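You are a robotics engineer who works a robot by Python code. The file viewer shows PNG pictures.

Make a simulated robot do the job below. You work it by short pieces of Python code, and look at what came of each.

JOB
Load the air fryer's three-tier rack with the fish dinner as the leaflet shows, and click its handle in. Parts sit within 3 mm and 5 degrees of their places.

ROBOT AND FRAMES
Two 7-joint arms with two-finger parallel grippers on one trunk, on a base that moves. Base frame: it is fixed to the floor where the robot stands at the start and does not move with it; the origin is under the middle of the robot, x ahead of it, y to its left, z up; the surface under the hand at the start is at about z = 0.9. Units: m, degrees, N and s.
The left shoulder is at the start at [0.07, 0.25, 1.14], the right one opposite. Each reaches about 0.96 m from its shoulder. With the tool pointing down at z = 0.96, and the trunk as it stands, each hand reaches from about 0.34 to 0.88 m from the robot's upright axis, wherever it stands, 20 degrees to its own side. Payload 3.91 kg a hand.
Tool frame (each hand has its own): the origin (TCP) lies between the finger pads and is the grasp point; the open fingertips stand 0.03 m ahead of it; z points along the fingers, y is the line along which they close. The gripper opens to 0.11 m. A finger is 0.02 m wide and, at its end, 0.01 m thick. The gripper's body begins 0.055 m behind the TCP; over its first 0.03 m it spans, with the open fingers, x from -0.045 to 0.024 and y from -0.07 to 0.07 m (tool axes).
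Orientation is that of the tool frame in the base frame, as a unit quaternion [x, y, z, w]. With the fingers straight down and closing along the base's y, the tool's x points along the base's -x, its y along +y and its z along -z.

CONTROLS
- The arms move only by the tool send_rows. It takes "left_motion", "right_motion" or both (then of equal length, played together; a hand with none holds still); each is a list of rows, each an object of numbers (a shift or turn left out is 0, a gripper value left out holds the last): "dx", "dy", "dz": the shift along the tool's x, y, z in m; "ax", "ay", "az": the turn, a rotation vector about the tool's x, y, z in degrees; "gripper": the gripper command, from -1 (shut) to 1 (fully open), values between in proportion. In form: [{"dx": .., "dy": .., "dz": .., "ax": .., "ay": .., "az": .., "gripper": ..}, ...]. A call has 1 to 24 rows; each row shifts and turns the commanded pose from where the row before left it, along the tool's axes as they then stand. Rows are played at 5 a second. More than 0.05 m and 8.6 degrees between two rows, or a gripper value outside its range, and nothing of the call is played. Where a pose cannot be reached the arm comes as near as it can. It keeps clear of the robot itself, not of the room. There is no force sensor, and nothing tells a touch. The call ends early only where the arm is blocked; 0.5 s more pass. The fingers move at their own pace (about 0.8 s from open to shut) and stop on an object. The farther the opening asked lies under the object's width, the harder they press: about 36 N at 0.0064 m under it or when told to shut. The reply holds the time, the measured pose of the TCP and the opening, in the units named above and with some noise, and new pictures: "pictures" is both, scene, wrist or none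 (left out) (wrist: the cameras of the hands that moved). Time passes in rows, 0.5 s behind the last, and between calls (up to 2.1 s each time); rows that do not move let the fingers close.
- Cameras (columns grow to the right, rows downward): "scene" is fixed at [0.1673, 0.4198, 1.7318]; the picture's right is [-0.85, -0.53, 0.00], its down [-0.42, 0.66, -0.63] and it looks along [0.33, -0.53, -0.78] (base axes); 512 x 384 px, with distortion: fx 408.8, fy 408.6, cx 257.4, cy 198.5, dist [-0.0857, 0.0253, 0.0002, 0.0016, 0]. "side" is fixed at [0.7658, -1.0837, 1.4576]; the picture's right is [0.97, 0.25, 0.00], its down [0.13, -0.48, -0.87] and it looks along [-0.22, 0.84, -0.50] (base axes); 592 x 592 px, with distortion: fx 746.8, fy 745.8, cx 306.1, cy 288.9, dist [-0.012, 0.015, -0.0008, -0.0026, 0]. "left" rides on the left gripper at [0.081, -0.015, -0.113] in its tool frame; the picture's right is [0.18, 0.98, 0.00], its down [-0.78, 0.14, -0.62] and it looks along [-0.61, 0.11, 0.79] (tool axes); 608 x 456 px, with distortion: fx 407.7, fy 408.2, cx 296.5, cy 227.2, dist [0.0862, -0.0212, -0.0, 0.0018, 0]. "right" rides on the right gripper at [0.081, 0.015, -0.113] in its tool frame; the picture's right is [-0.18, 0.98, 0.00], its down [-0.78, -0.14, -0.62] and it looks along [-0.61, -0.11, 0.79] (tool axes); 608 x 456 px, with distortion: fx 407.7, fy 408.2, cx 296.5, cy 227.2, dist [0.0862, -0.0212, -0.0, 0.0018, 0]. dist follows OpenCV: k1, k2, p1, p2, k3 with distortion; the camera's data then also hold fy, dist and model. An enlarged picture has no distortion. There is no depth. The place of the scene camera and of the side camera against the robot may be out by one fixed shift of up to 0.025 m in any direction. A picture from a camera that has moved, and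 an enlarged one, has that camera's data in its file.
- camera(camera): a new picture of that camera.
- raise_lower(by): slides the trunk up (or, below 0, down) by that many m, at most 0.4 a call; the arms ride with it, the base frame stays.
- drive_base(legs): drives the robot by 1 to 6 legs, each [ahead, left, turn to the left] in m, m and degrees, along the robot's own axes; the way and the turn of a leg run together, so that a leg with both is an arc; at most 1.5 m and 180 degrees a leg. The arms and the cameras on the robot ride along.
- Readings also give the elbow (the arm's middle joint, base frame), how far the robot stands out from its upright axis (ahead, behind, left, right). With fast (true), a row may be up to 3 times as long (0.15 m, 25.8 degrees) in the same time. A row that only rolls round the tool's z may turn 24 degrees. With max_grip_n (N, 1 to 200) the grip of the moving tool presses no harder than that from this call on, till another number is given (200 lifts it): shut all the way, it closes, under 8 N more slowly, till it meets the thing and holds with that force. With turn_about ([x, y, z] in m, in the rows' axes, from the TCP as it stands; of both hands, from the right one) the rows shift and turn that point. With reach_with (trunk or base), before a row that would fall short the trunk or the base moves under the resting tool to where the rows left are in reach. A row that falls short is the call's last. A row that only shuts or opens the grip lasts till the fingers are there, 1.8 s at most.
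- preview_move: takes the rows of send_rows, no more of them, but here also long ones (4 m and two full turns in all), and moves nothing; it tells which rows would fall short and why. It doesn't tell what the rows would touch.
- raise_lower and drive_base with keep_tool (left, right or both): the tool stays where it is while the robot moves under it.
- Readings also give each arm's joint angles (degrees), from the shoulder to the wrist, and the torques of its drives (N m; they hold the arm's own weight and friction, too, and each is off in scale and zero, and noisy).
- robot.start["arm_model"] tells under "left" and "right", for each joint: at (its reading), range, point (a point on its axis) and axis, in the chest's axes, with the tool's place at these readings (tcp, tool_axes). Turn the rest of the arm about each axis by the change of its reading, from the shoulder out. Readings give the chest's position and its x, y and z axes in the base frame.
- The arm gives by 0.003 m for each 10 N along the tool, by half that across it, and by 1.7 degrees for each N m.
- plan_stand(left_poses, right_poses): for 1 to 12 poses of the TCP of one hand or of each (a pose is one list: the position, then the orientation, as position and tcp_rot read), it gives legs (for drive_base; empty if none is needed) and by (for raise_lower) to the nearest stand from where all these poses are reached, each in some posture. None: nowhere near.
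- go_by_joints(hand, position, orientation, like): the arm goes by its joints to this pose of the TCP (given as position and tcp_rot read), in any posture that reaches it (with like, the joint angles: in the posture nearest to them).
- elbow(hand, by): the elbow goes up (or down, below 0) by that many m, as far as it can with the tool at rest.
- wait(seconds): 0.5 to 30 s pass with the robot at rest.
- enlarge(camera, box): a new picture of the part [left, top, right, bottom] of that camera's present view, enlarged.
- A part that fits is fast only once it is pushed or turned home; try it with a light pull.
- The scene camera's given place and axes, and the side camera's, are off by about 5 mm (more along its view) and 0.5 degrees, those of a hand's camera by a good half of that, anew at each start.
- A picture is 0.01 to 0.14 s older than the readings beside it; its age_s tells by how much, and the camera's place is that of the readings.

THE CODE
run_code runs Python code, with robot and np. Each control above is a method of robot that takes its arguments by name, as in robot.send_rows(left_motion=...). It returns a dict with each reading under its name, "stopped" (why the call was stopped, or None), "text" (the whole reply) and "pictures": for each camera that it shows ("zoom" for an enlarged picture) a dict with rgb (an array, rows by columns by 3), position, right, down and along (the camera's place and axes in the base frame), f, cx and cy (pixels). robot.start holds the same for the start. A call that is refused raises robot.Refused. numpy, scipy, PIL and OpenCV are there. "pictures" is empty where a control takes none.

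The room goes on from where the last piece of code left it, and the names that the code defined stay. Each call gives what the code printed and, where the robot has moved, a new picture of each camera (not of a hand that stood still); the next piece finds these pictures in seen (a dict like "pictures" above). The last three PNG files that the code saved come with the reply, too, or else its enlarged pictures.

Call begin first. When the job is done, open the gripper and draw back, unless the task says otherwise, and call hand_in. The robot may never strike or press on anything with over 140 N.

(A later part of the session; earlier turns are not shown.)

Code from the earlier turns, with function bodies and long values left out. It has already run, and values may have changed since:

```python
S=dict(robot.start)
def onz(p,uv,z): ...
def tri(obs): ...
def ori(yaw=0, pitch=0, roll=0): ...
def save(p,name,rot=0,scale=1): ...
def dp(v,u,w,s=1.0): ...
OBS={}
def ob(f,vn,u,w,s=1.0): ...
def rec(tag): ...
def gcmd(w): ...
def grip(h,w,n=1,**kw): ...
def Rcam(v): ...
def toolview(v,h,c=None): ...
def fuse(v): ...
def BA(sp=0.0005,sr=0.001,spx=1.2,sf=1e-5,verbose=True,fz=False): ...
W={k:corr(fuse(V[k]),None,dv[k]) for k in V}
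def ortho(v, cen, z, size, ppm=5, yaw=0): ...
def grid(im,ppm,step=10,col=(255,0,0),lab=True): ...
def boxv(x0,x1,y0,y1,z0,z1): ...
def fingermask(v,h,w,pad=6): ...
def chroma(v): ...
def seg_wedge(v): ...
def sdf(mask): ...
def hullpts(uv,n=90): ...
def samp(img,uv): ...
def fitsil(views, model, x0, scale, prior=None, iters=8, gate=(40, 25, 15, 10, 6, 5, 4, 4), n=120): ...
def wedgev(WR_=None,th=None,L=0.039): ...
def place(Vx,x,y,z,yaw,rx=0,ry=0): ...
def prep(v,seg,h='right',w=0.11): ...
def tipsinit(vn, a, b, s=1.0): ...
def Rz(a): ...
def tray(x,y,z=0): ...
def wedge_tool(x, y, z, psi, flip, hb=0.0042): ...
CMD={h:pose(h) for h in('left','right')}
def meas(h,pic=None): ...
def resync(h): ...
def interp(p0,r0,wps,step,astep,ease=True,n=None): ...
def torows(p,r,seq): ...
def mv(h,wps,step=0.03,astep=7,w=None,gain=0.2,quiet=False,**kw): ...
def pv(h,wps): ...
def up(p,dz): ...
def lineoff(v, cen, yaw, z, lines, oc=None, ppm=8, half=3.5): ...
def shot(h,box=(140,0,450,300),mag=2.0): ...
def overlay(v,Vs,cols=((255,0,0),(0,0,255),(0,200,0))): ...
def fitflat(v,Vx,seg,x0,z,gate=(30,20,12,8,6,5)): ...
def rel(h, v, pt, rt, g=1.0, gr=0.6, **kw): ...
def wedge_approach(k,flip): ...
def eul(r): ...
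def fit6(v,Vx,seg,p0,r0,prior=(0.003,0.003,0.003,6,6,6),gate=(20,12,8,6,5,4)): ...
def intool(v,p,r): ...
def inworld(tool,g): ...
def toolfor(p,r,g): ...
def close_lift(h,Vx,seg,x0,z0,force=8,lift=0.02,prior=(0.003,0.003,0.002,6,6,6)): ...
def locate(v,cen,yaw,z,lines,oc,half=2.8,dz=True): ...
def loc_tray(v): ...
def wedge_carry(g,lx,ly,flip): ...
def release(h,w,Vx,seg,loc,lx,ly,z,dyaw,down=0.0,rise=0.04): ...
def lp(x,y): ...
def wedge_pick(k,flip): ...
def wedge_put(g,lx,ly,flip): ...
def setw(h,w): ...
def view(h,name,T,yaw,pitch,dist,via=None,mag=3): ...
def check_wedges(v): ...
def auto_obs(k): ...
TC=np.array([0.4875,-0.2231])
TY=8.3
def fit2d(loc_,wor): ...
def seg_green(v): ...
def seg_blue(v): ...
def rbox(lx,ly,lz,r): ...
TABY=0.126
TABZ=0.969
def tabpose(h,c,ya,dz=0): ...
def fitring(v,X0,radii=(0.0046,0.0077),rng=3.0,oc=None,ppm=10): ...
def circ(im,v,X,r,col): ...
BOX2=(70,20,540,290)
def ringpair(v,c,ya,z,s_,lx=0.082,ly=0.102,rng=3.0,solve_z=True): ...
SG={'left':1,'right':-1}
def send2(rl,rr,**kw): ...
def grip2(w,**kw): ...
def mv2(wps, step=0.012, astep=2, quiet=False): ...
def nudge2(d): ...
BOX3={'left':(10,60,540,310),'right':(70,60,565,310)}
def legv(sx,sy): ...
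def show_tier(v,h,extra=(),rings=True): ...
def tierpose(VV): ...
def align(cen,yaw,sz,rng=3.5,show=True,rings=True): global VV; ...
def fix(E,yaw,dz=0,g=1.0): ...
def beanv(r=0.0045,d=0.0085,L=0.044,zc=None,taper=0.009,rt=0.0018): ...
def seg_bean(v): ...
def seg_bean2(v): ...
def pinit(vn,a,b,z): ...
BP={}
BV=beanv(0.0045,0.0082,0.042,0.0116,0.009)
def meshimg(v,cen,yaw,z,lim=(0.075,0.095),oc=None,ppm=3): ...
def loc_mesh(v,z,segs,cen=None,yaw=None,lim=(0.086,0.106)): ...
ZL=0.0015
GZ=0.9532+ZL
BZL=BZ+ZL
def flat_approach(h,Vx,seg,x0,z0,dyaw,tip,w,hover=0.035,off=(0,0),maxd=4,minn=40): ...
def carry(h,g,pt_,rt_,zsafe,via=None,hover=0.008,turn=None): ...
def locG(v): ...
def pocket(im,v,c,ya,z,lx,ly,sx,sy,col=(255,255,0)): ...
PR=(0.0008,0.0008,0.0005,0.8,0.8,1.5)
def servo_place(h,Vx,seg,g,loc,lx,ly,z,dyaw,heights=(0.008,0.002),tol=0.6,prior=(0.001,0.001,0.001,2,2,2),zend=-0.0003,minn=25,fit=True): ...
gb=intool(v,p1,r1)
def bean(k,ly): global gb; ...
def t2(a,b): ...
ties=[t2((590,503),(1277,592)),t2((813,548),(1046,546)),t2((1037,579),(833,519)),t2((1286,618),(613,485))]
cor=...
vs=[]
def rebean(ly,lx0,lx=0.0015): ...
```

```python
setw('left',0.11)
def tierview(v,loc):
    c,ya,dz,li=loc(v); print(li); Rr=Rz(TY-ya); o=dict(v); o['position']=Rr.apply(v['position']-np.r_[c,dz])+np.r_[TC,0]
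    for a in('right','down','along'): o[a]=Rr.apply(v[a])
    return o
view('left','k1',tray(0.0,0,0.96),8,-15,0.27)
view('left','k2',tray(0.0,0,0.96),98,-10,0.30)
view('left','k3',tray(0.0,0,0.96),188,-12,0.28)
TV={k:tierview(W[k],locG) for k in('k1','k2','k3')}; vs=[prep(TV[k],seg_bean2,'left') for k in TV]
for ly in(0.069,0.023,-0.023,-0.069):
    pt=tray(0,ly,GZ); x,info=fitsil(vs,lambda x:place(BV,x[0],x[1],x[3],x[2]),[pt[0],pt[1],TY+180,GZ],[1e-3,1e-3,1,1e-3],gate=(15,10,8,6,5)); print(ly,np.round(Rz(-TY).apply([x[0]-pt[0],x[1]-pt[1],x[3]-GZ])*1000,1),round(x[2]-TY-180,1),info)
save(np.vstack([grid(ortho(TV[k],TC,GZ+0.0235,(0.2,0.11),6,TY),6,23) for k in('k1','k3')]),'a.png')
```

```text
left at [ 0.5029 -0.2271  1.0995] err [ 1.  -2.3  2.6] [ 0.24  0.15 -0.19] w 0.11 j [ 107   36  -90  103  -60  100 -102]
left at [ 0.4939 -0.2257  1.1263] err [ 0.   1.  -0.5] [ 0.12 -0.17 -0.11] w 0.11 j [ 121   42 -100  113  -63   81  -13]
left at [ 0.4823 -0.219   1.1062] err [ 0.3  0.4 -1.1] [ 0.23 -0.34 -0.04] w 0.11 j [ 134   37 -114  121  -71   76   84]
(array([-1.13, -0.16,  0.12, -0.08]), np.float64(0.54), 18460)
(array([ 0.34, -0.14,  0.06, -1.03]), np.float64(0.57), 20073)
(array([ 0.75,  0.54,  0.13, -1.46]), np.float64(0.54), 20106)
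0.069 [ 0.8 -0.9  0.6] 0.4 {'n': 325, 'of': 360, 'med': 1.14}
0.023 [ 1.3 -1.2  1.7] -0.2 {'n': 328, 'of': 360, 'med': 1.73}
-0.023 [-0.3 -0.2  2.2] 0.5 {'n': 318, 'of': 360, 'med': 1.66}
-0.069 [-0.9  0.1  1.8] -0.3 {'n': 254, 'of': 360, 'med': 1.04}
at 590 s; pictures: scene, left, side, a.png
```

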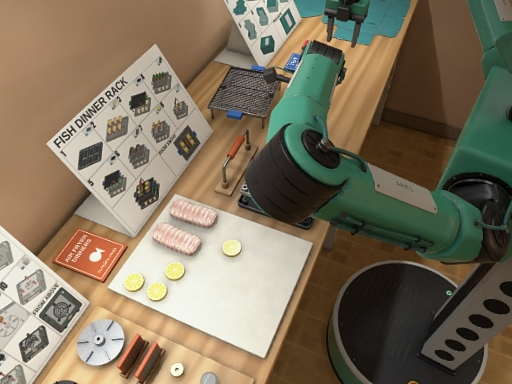

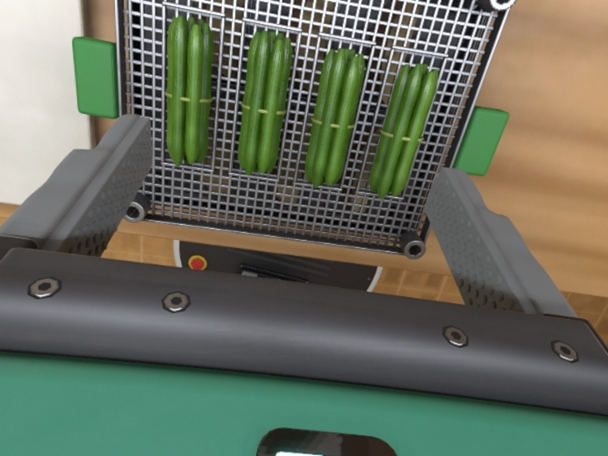

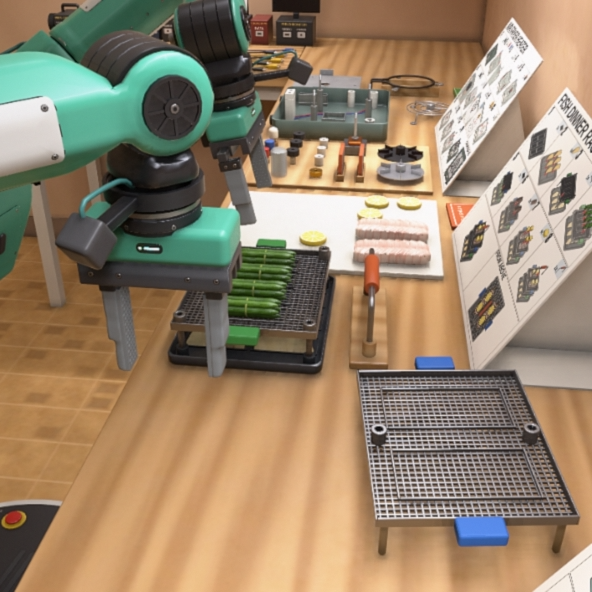

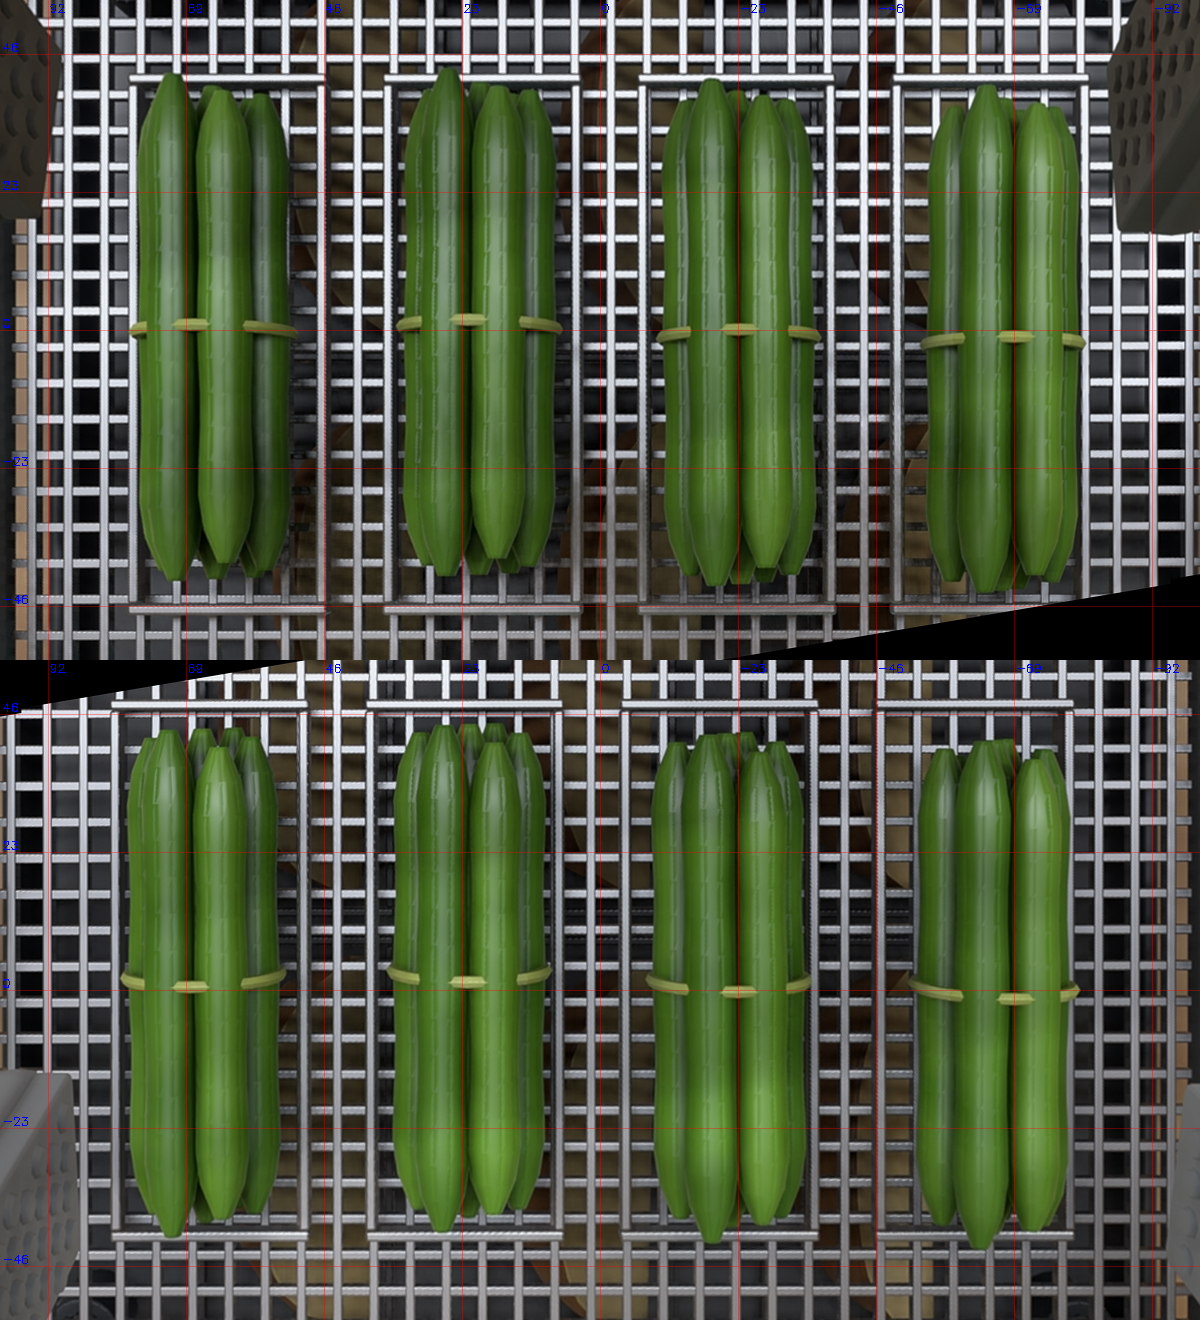

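```python
mv('left',[(np.array([0.49,-0.2,1.11]),ori(98)),(np.array([0.49,-0.2,1.09]),ori(8))],quiet=True)
rebean(0.023,0.0015,lx=0.0003)
setw('left',0.11)
view('left','k1',tray(0.0,0,0.96),8,-15,0.27)
view('left','k2',tray(0.0,0,0.96),98,-10,0.30)
view('left','k3',tray(0.0,0,0.96),188,-12,0.28)
TV={k:tierview(W[k],locG) for k in('k1','k2','k3')}; vs=[prep(TV[k],seg_bean2,'left') for k in TV]
for ly in(0.069,0.023,-0.023,-0.069):
    pt=tray(0,ly,GZ); x,info=fitsil(vs,lambda x:place(BV,x[0],x[1],x[3],x[2]),[pt[0],pt[1],TY+180,GZ],[1e-3,1e-3,1,1e-3],gate=(15,10,8,6,5)); print(ly,np.round(Rz(-TY).apply([x[0]-pt[0],x[1]-pt[1],x[3]-GZ])*1000,1),round(x[2]-TY-180,1),info)
save(np.vstack([grid(ortho(TV[k],TC,GZ+0.0235,(0.2,0.11),6,TY),6,23) for k in('k1','k3')]),'c.png')
```

```text
left at [ 0.4876 -0.1991  1.0218] err [ 1.9  1.  -0.4] [ 0.12  0.19 -0.27] w 0.0328 j [108  43 -99 118 -77  87 -98]
hover [  0.4851  -0.2012 188.2867] {'n': 90, 'of': 120, 'med': 1.26} [-0.5489 -1.0813 -0.0133]
left at [ 0.4837 -0.2015  0.992 ] err [-1.4 -0.3 -0.2] [-0.1  -0.35 -0.31] w 0.0328 j [ 106   43 -100  120  -81   84  -96]
down [  0.4865  -0.2001 188.0238] {'n': 87, 'of': 120, 'med': 1.51} tool off [-3.1 -1.5 -0.1]
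closed at 0.0257
closed [  0.4867  -0.2003 187.5748] {'n': 57, 'of': 120, 'med': 1.45} [ 0.2322 -0.1792 -0.449 ]
left at [ 0.4873 -0.2006  0.9968] err [ 0.8 -0.5  0.6] [-0.08 -0.05 -0.03] w 0.0257 j [ 106   43 -100  119  -80   85  -97]
lifted [-0.1621 -0.0164  0.3   ] [0.1445 0.5922 0.096 ] {'n': 56, 'of': 120, 'med': 1.31} w 0.0257
h 0.004 off [ 2.8 -0.6  5.4] [ 0.1  0.3 -0.8] inhand [-0.1  0.   0.1] [0.1 0.4 0.1] 55 1.37 loc [ 0.22 -0.5   0.04 -0.23] 0.48
h 0.0015 off [ 0.2 -0.   2. ] [ 0.1  0.5 -0.2] inhand [-0.1  0.1  0.1] [0.1 0.4 0.1] 55 1.23 loc [-0.46  0.27  0.14 -0.34] 0.49
h -0.001 off [ 0.2 -0.1  1.8] [ 0.1  0.3 -0.2] inhand [-0.   0.1  0.1] [0.1 0.4 0.1] 54 1.16 loc [-0.38  0.33  0.15 -0.3 ] 0.48
PLACED off mm [0.5 0.4] deg 0.5 {'n': 101, 'of': 120, 'med': 1.53} (array([-0.68, -0.71,  0.1 , -0.45]), np.float64(0.53), 6027)
left at [ 0.501  -0.2246  1.0978] err [-0.9  0.2  0.8] [ 0.08 -0.01  0.35] w 0.1098 j [ 110   37  -94  104  -58   98 -103]
left at [ 0.493  -0.2267  1.1272] err [-0.8  0.   0.3] [-0.14  0.1   0.05] w 0.1098 j [ 125   42 -105  113  -60   79  -14]
left at [ 0.4818 -0.2198  1.1068] err [-0.2 -0.3 -0.6] [ 0.05  0.08 -0.06] w 0.1098 j [ 139   35 -120  121  -68   71   82]
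(array([-0.16, -0.63,  0.21, -0.41]), np.float64(0.55), 18359)
(array([-0.16, -0.33,  0.14, -0.64]), np.float64(0.57), 20159)
(array([ 0.07,  0.02,  0.06, -1.26]), np.float64(0.56), 19587)
0.069 [ 0.7 -1.1  1.2] 0.4 {'n': 324, 'of': 360, 'med': 1.29}
0.023 [-0.3  0.2  0.6] 0.5 {'n': 328, 'of': 360, 'med': 1.39}
-0.023 [-0.3 -0.2  2.1] 0.5 {'n': 320, 'of': 360, 'med': 1.72}
-0.069 [-0.9  0.2  1.7] -0.2 {'n': 247, 'of': 360, 'med': 1.07}
at 622 s; pictures: scene, side, a.png, b.png, c.png
```

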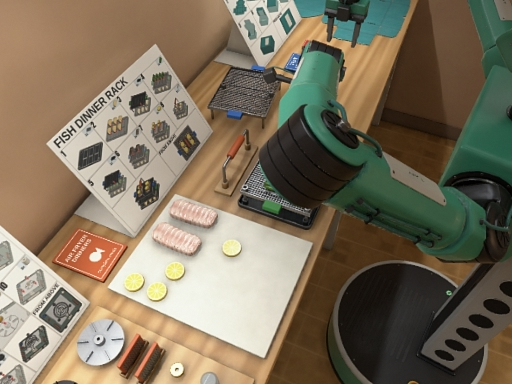

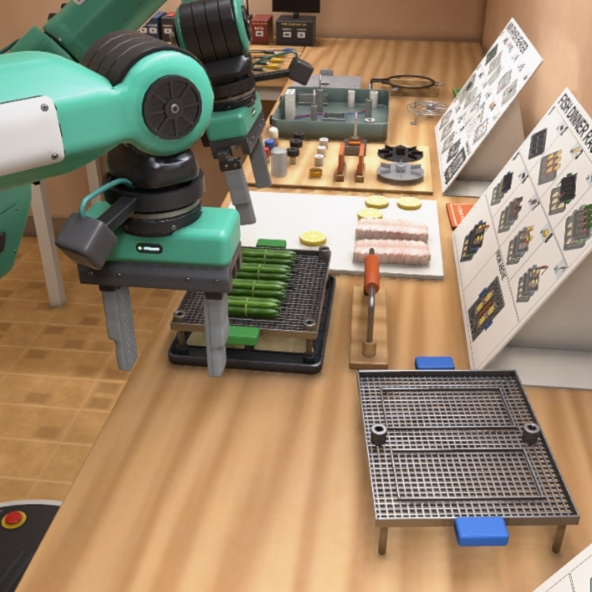

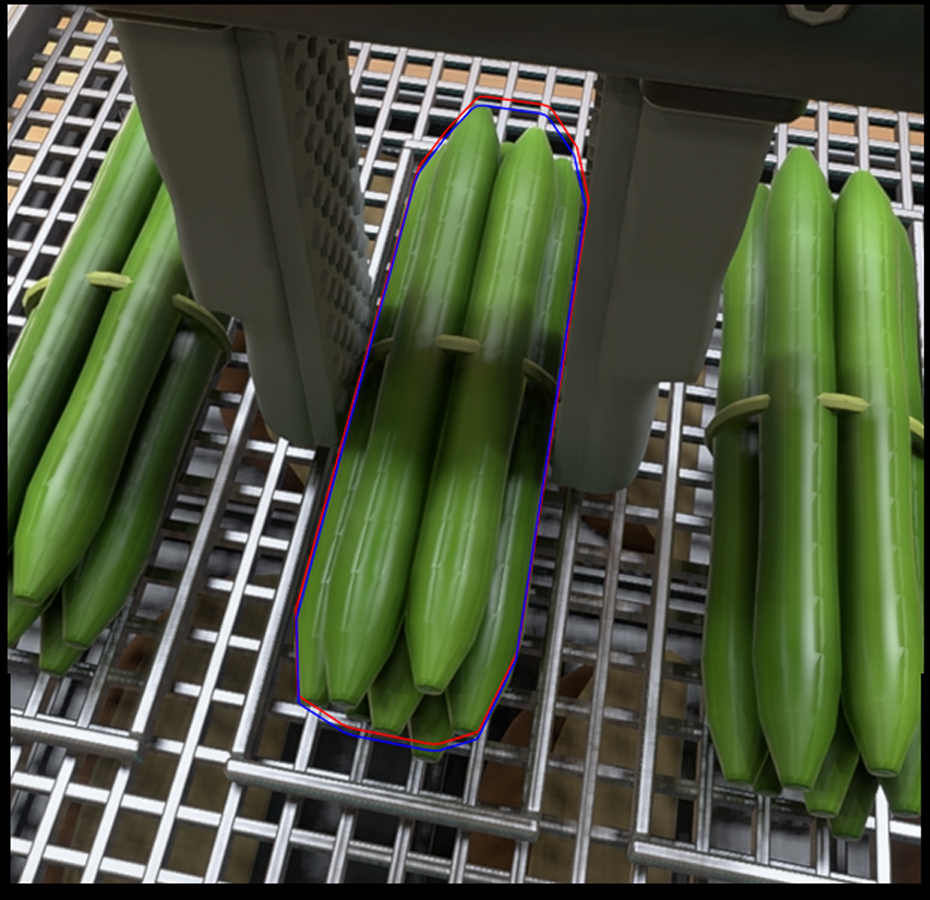

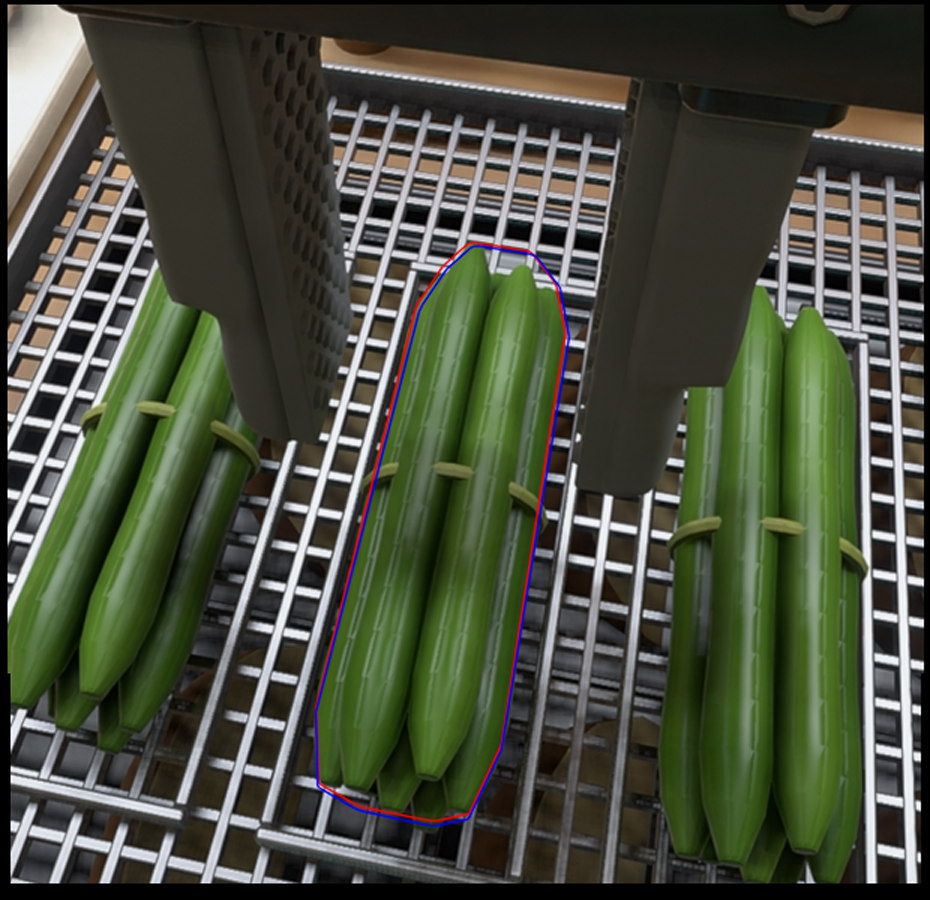

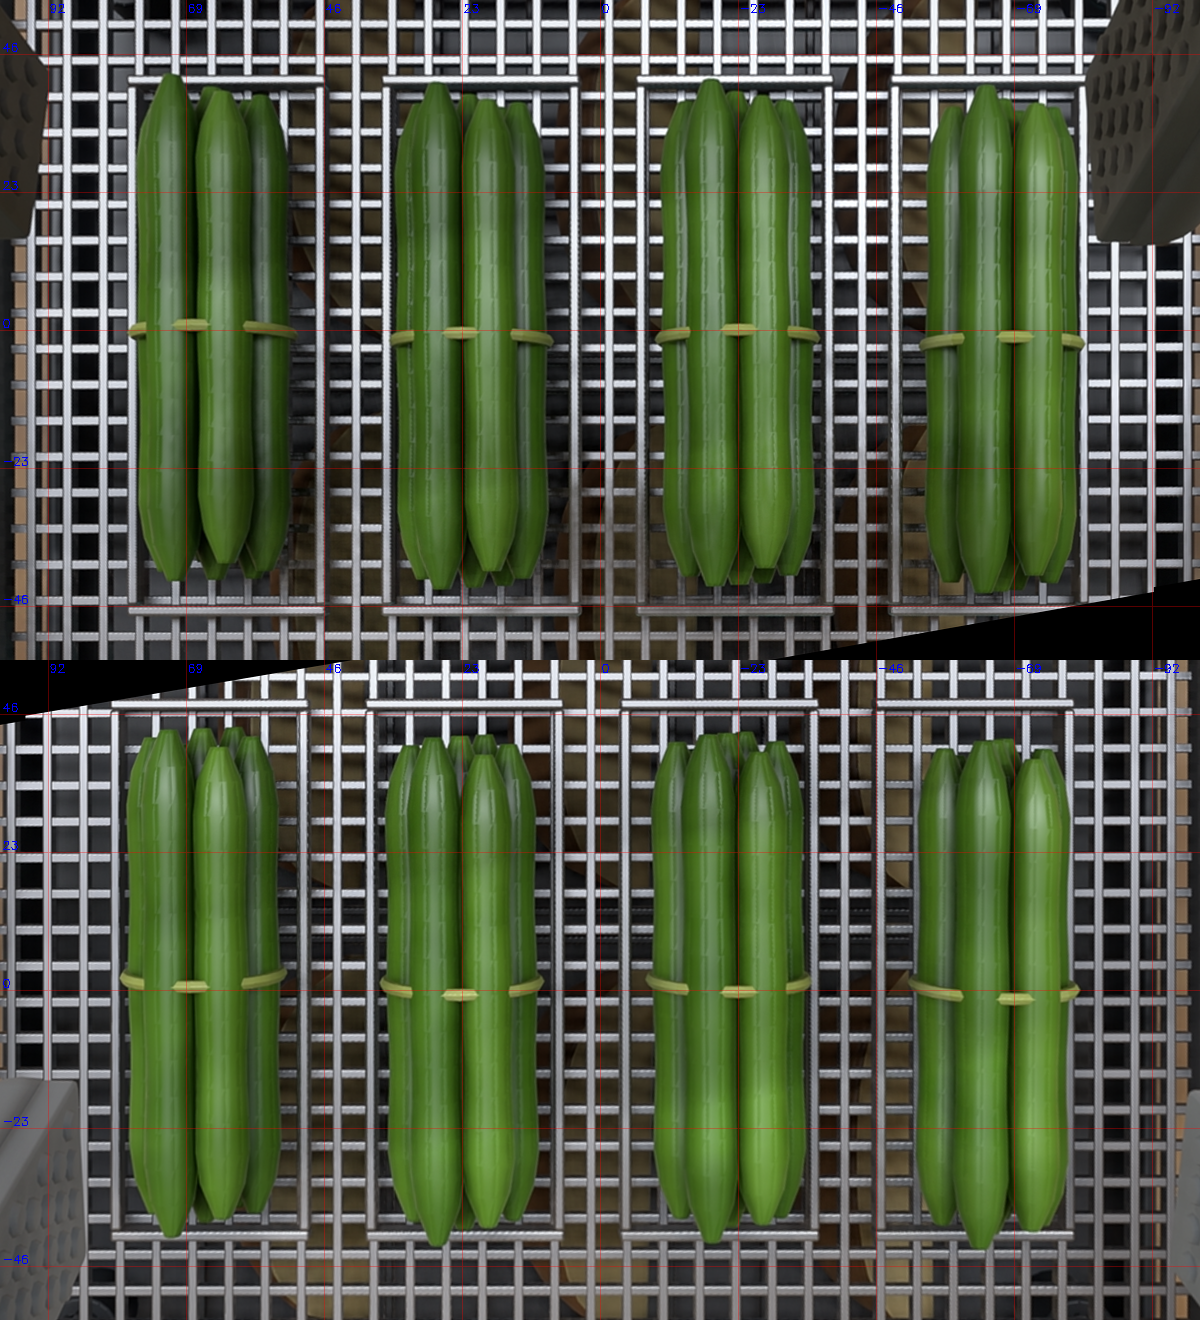

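```python
view('right','b2',[0.75,-0.50,0.945],-258,-5,0.33)
view('left','b3',[0.745,-0.44,0.945],275,5,0.33,via=[(np.array([0.55,-0.22,1.16]),ori(235))])
ob('bN','b1',765,500); ob('bF','b1',1279,380)
print(tri([(W[k],uv) for k,uv in OBS['bN'].items()]))
save(W['b2'],'a.png',2); save(W['b3'],'b.png',2)
```

```text
right at [ 0.7489 -0.53    1.139 ] err [ 0.8 -1.  -0.4] [-0.03  0.13 -0.07] w 0.0615 j [ 115   17 -110   54  -68   96  112]
left at [ 0.734  -0.3802  1.1326] err [ 2.2 -0.6  1. ] [-0.31  0.05 -0.19] w 0.1098 j [ 118   -3 -124   45  -42   85  133]
(array([ 0.7008, -0.4831,  0.9626]), [0.0002, 0.0002])
at 630 s; pictures: scene, right, left, side, a.png, b.png
```

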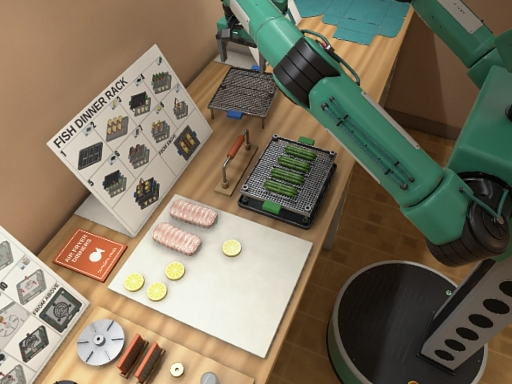

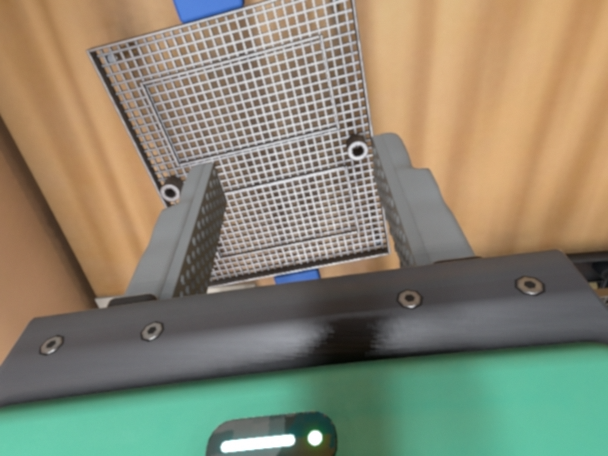

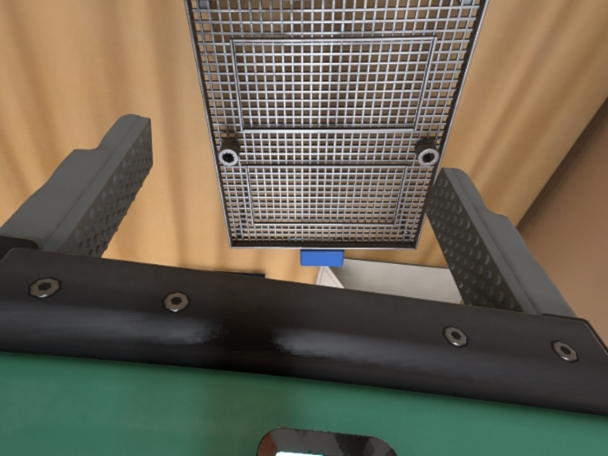

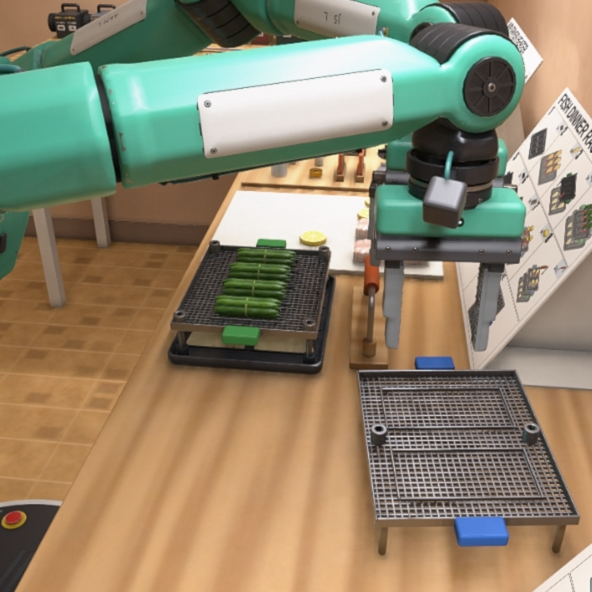

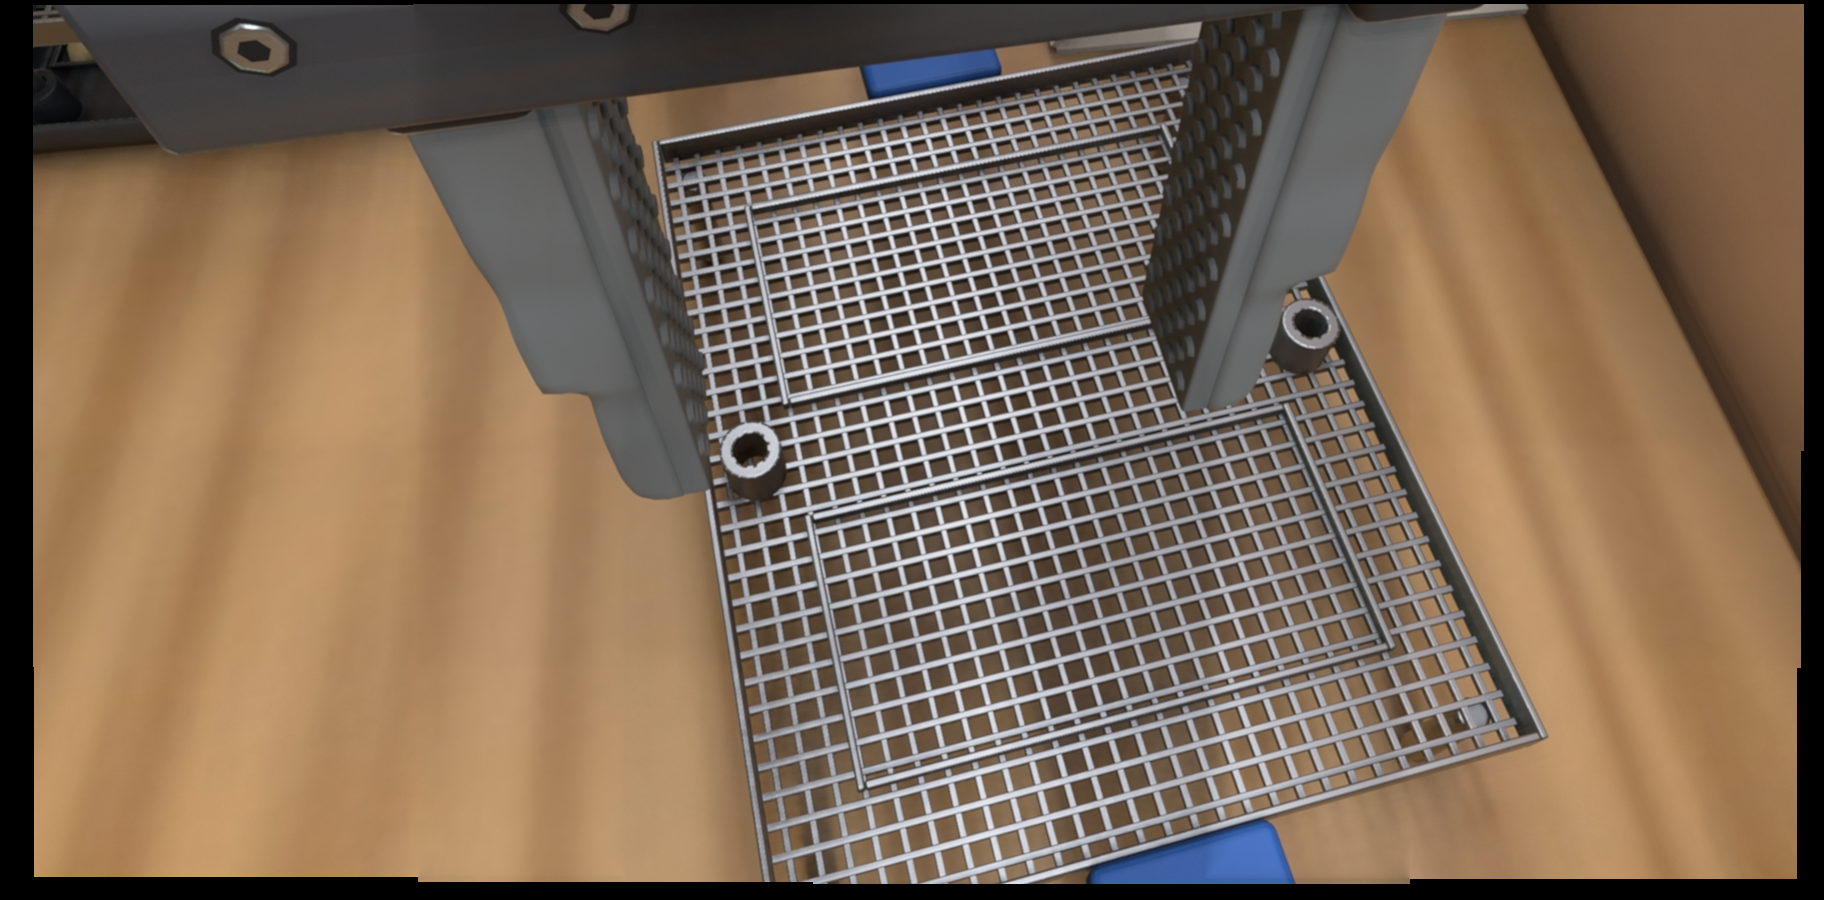

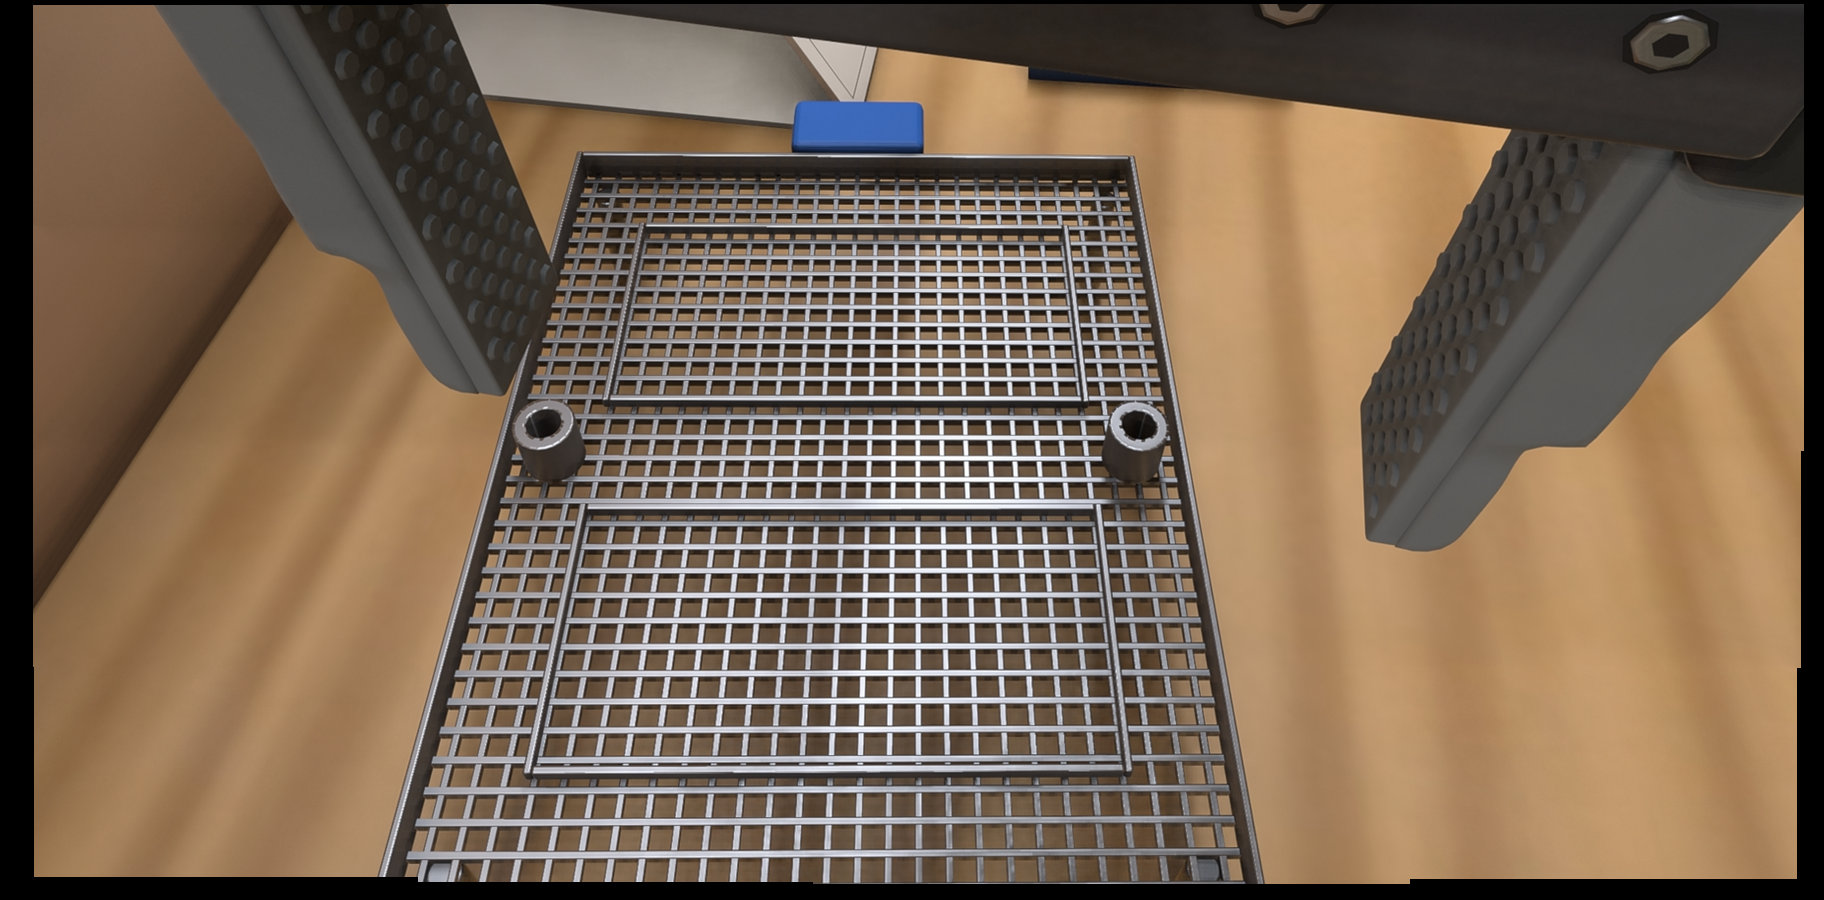

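```python
ob('bN','b2',750,449); ob('bF','b2',1310,325); ob('bN','b3',1138,425); ob('bF','b3',543,424)
B={}
for f in('bN','bF'): B[f],e=tri([(W[k],uv) for k,uv in OBS[f].items()]); print(B[f],e)
d=B['bF']-B['bN']; BC=((B['bF']+B['bN'])/2)[:2]; BY=np.degrees(np.arctan2(d[1],d[0])); print(BC,BY,np.linalg.norm(d))
for k in('b1','b2','b3'):
    W[k]['w']=0.0615 if k=='b2' else 0.11
    print(k,loc_mesh(W[k],0.9465,[],BC,BY))
print('leaflet 2 corner',onz(W['b3'],[dp(W['b3'],862,100)],0.901),'leaflet 1 corner',onz(W['b1'],[dp(W['b1'],1043,135)],0.901))
for h in SG: print(h,tabpose(h,BC,BY)[0])
for s_,vs in((1,['b1','b2']),(-1,['b1','b2','b3'])):
    pr=[prep(W[k],seg_blue,W[k]['h'],W[k]['w']) for k in vs]
    x,info=fitsil(pr,lambda x:Rz(BY).apply(rbox(0.044,0.024,0.012,0.002)+[x[0],x[1],x[2]])+np.r_[BC,0],[0,s_*0.124,0.951],[1e-3]*3,prior=[.002,.0003,.005],gate=(15,10,8,6,5)); print(s_,x,info)
save(grid(ortho(W['b1'],BC,0.948,(0.25,0.21),5,BY),5),'a.png')
```

```text
[ 0.701  -0.4833  0.9637] [0.0009, 0.0005, 0.0008, 0.0015]
[ 0.8513 -0.4413  0.9639] [0.001, 0.0006, 0.0015]
[ 0.7761 -0.4623] 15.600069940945206 0.15601503593610674
b1 (array([ 0.7751, -0.4628]), np.float64(15.663164354555196), np.float64(0.002126048696877641), (array([-1.11, -0.18,  0.06,  2.13]), np.float64(0.6), 36107))
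b2 (array([ 0.7754, -0.4624]), np.float64(15.6731541675696), np.float64(0.0027530521494530005), (array([-0.75,  0.11,  0.07,  2.75]), np.float64(0.59), 31976))
b3 (array([ 0.7771, -0.4618]), np.float64(15.723585216714454), np.float64(0.0034438270500519222), (array([1.06, 0.25, 0.12, 3.44]), np.float64(0.53), 35992))
leaflet 2 corner [[ 0.8343 -0.6562  0.901 ]] leaflet 1 corner [[ 0.788  -0.2877  0.901 ]]
left [ 0.7423 -0.3409  0.969 ]
right [ 0.81   -0.5837  0.969 ]
1 [-0.0006  0.1245  0.951 ] {'n': 72, 'of': 240, 'med': 0.77}
-1 [-0.0011 -0.1238  0.9536] {'n': 109, 'of': 360, 'med': 0.85}
at 630 s; pictures: a.png
```

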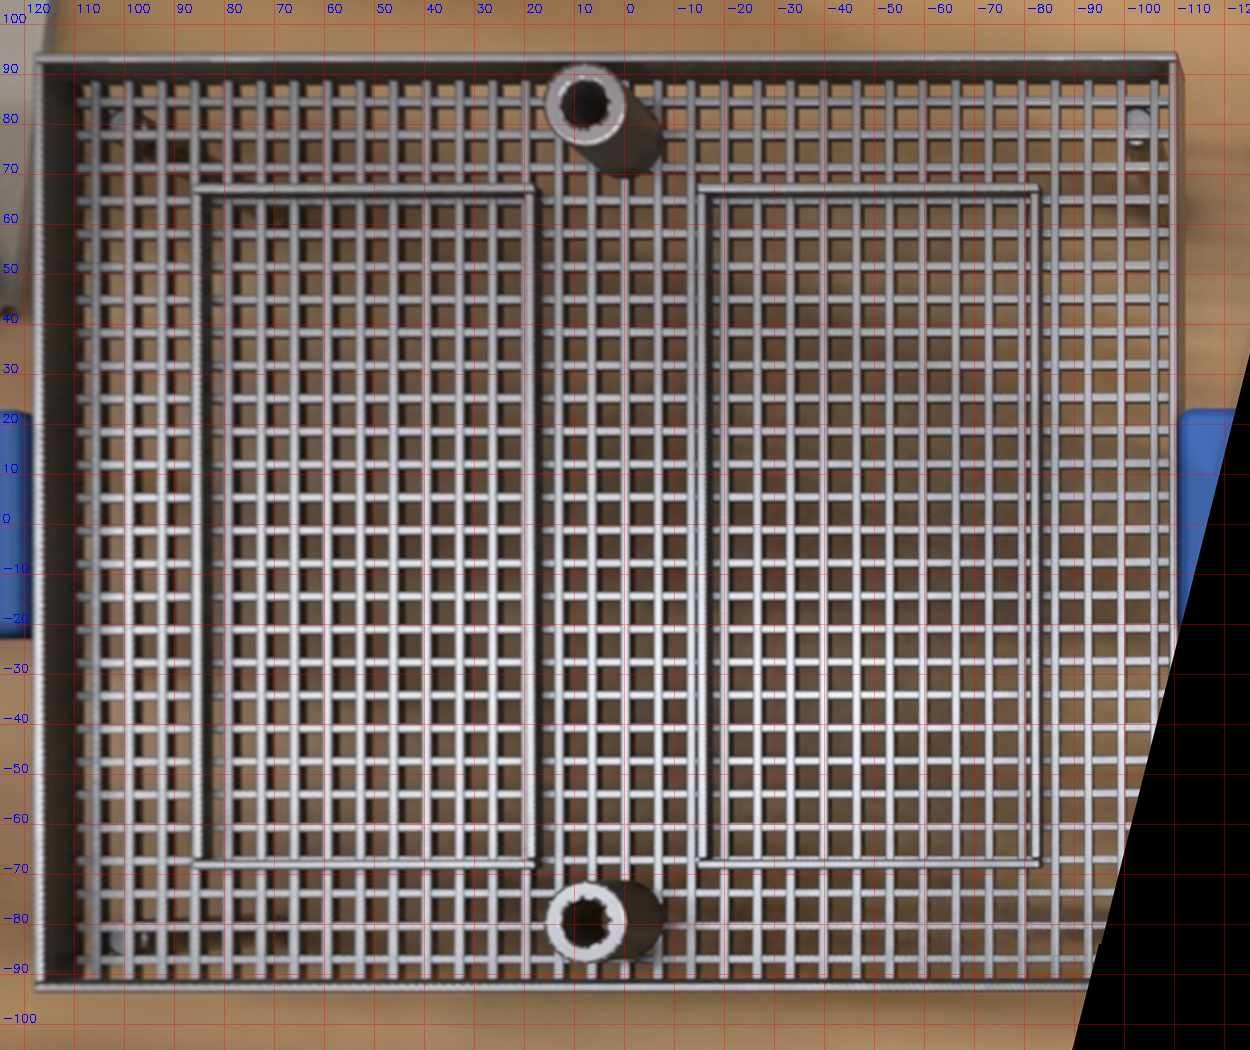

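```python
BC=np.array([0.7758,-0.4624]); BY=15.68
for h in('left','right'):
    p,r=tabpose(h,BC,BY); q,r2=tabpose(h,TC,TY,0.052); m_,r3=tabpose(h,[0.55,-0.47],TY,0.11)
    print(h,pv(h,[(up(p,0.13),r),(p,r),(up(p,0.06),r),(m_,r3),(up(q,0.06),r2),(q,r2)]))
setw('left',0.06); setw('right',0.06)
for h in('left','right'):
    p,r=tabpose(h,BC,BY,0.05); mv(h,[(up(p,0.11),r),(p,r)],step=0.02)
VV={h:shot(h,BOX2,3) for h in SG}
for h in SG:
    v=VV[h]; c,ya,dz,li=loc_mesh(v,0.9493+(ZL if h=='left' else 0),[seg_blue],BC,BY); print(h,li)
    pt=np.r_[c,TABZ+dz+(ZL if h=='left' else 0)]+Rz(ya).apply([0,SG[h]*TABY,0]); print((pt-tabpose(h,BC,BY)[0])*1000)
    assert np.linalg.norm(pt-tabpose(h,BC,BY)[0])<0.005 and li[1]>0.3
    rel(h,v,pt,ori(ya-90*SG[h]),step=0.01,g=0.7)
VV={h:shot(h,BOX3[h],3) for h in SG}
for h in SG: save(show_tier(VV[h],h,rings=False),h+'.png',2)
```

```text
left every row is in reach
right every row is in reach
left at [ 0.7417 -0.3409  1.0187] err [-0.1  0.2 -0.3] [ 0.14 -0.04  0.19] w 0.0603 j [ 112    1 -128   53  -49   77  146]
right at [ 0.8118 -0.5834  1.0186] err [ 1.9  0.3 -0.4] [-0.08  0.18 -0.32] w 0.0597 j [ 102   15 -111   38  -69   88   95]
left (array([ 0.67,  0.93,  0.03, -1.19]), np.float64(0.58), 5988)
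[0.3306 1.0555 0.3125]
left at [ 0.7415 -0.3406  0.97  ] err [-0.5 -0.6  0.7] [0.05 0.   0.19] w 0.0603 j [ 109    1 -129   54  -51   73  146]
right (array([ 0.73,  0.24, -0.1 , -0.35]), np.float64(0.64), 6171)
[ 0.4307  0.3707 -0.353 ]
right at [ 0.8105 -0.5835  0.9692] err [ 0.2 -0.2  0.5] [ 0.12 -0.01  0.11] w 0.0597 j [  99   17 -112   41  -70   84   96]
at 643 s; pictures: scene, right, left, side, left.png, right.png
```

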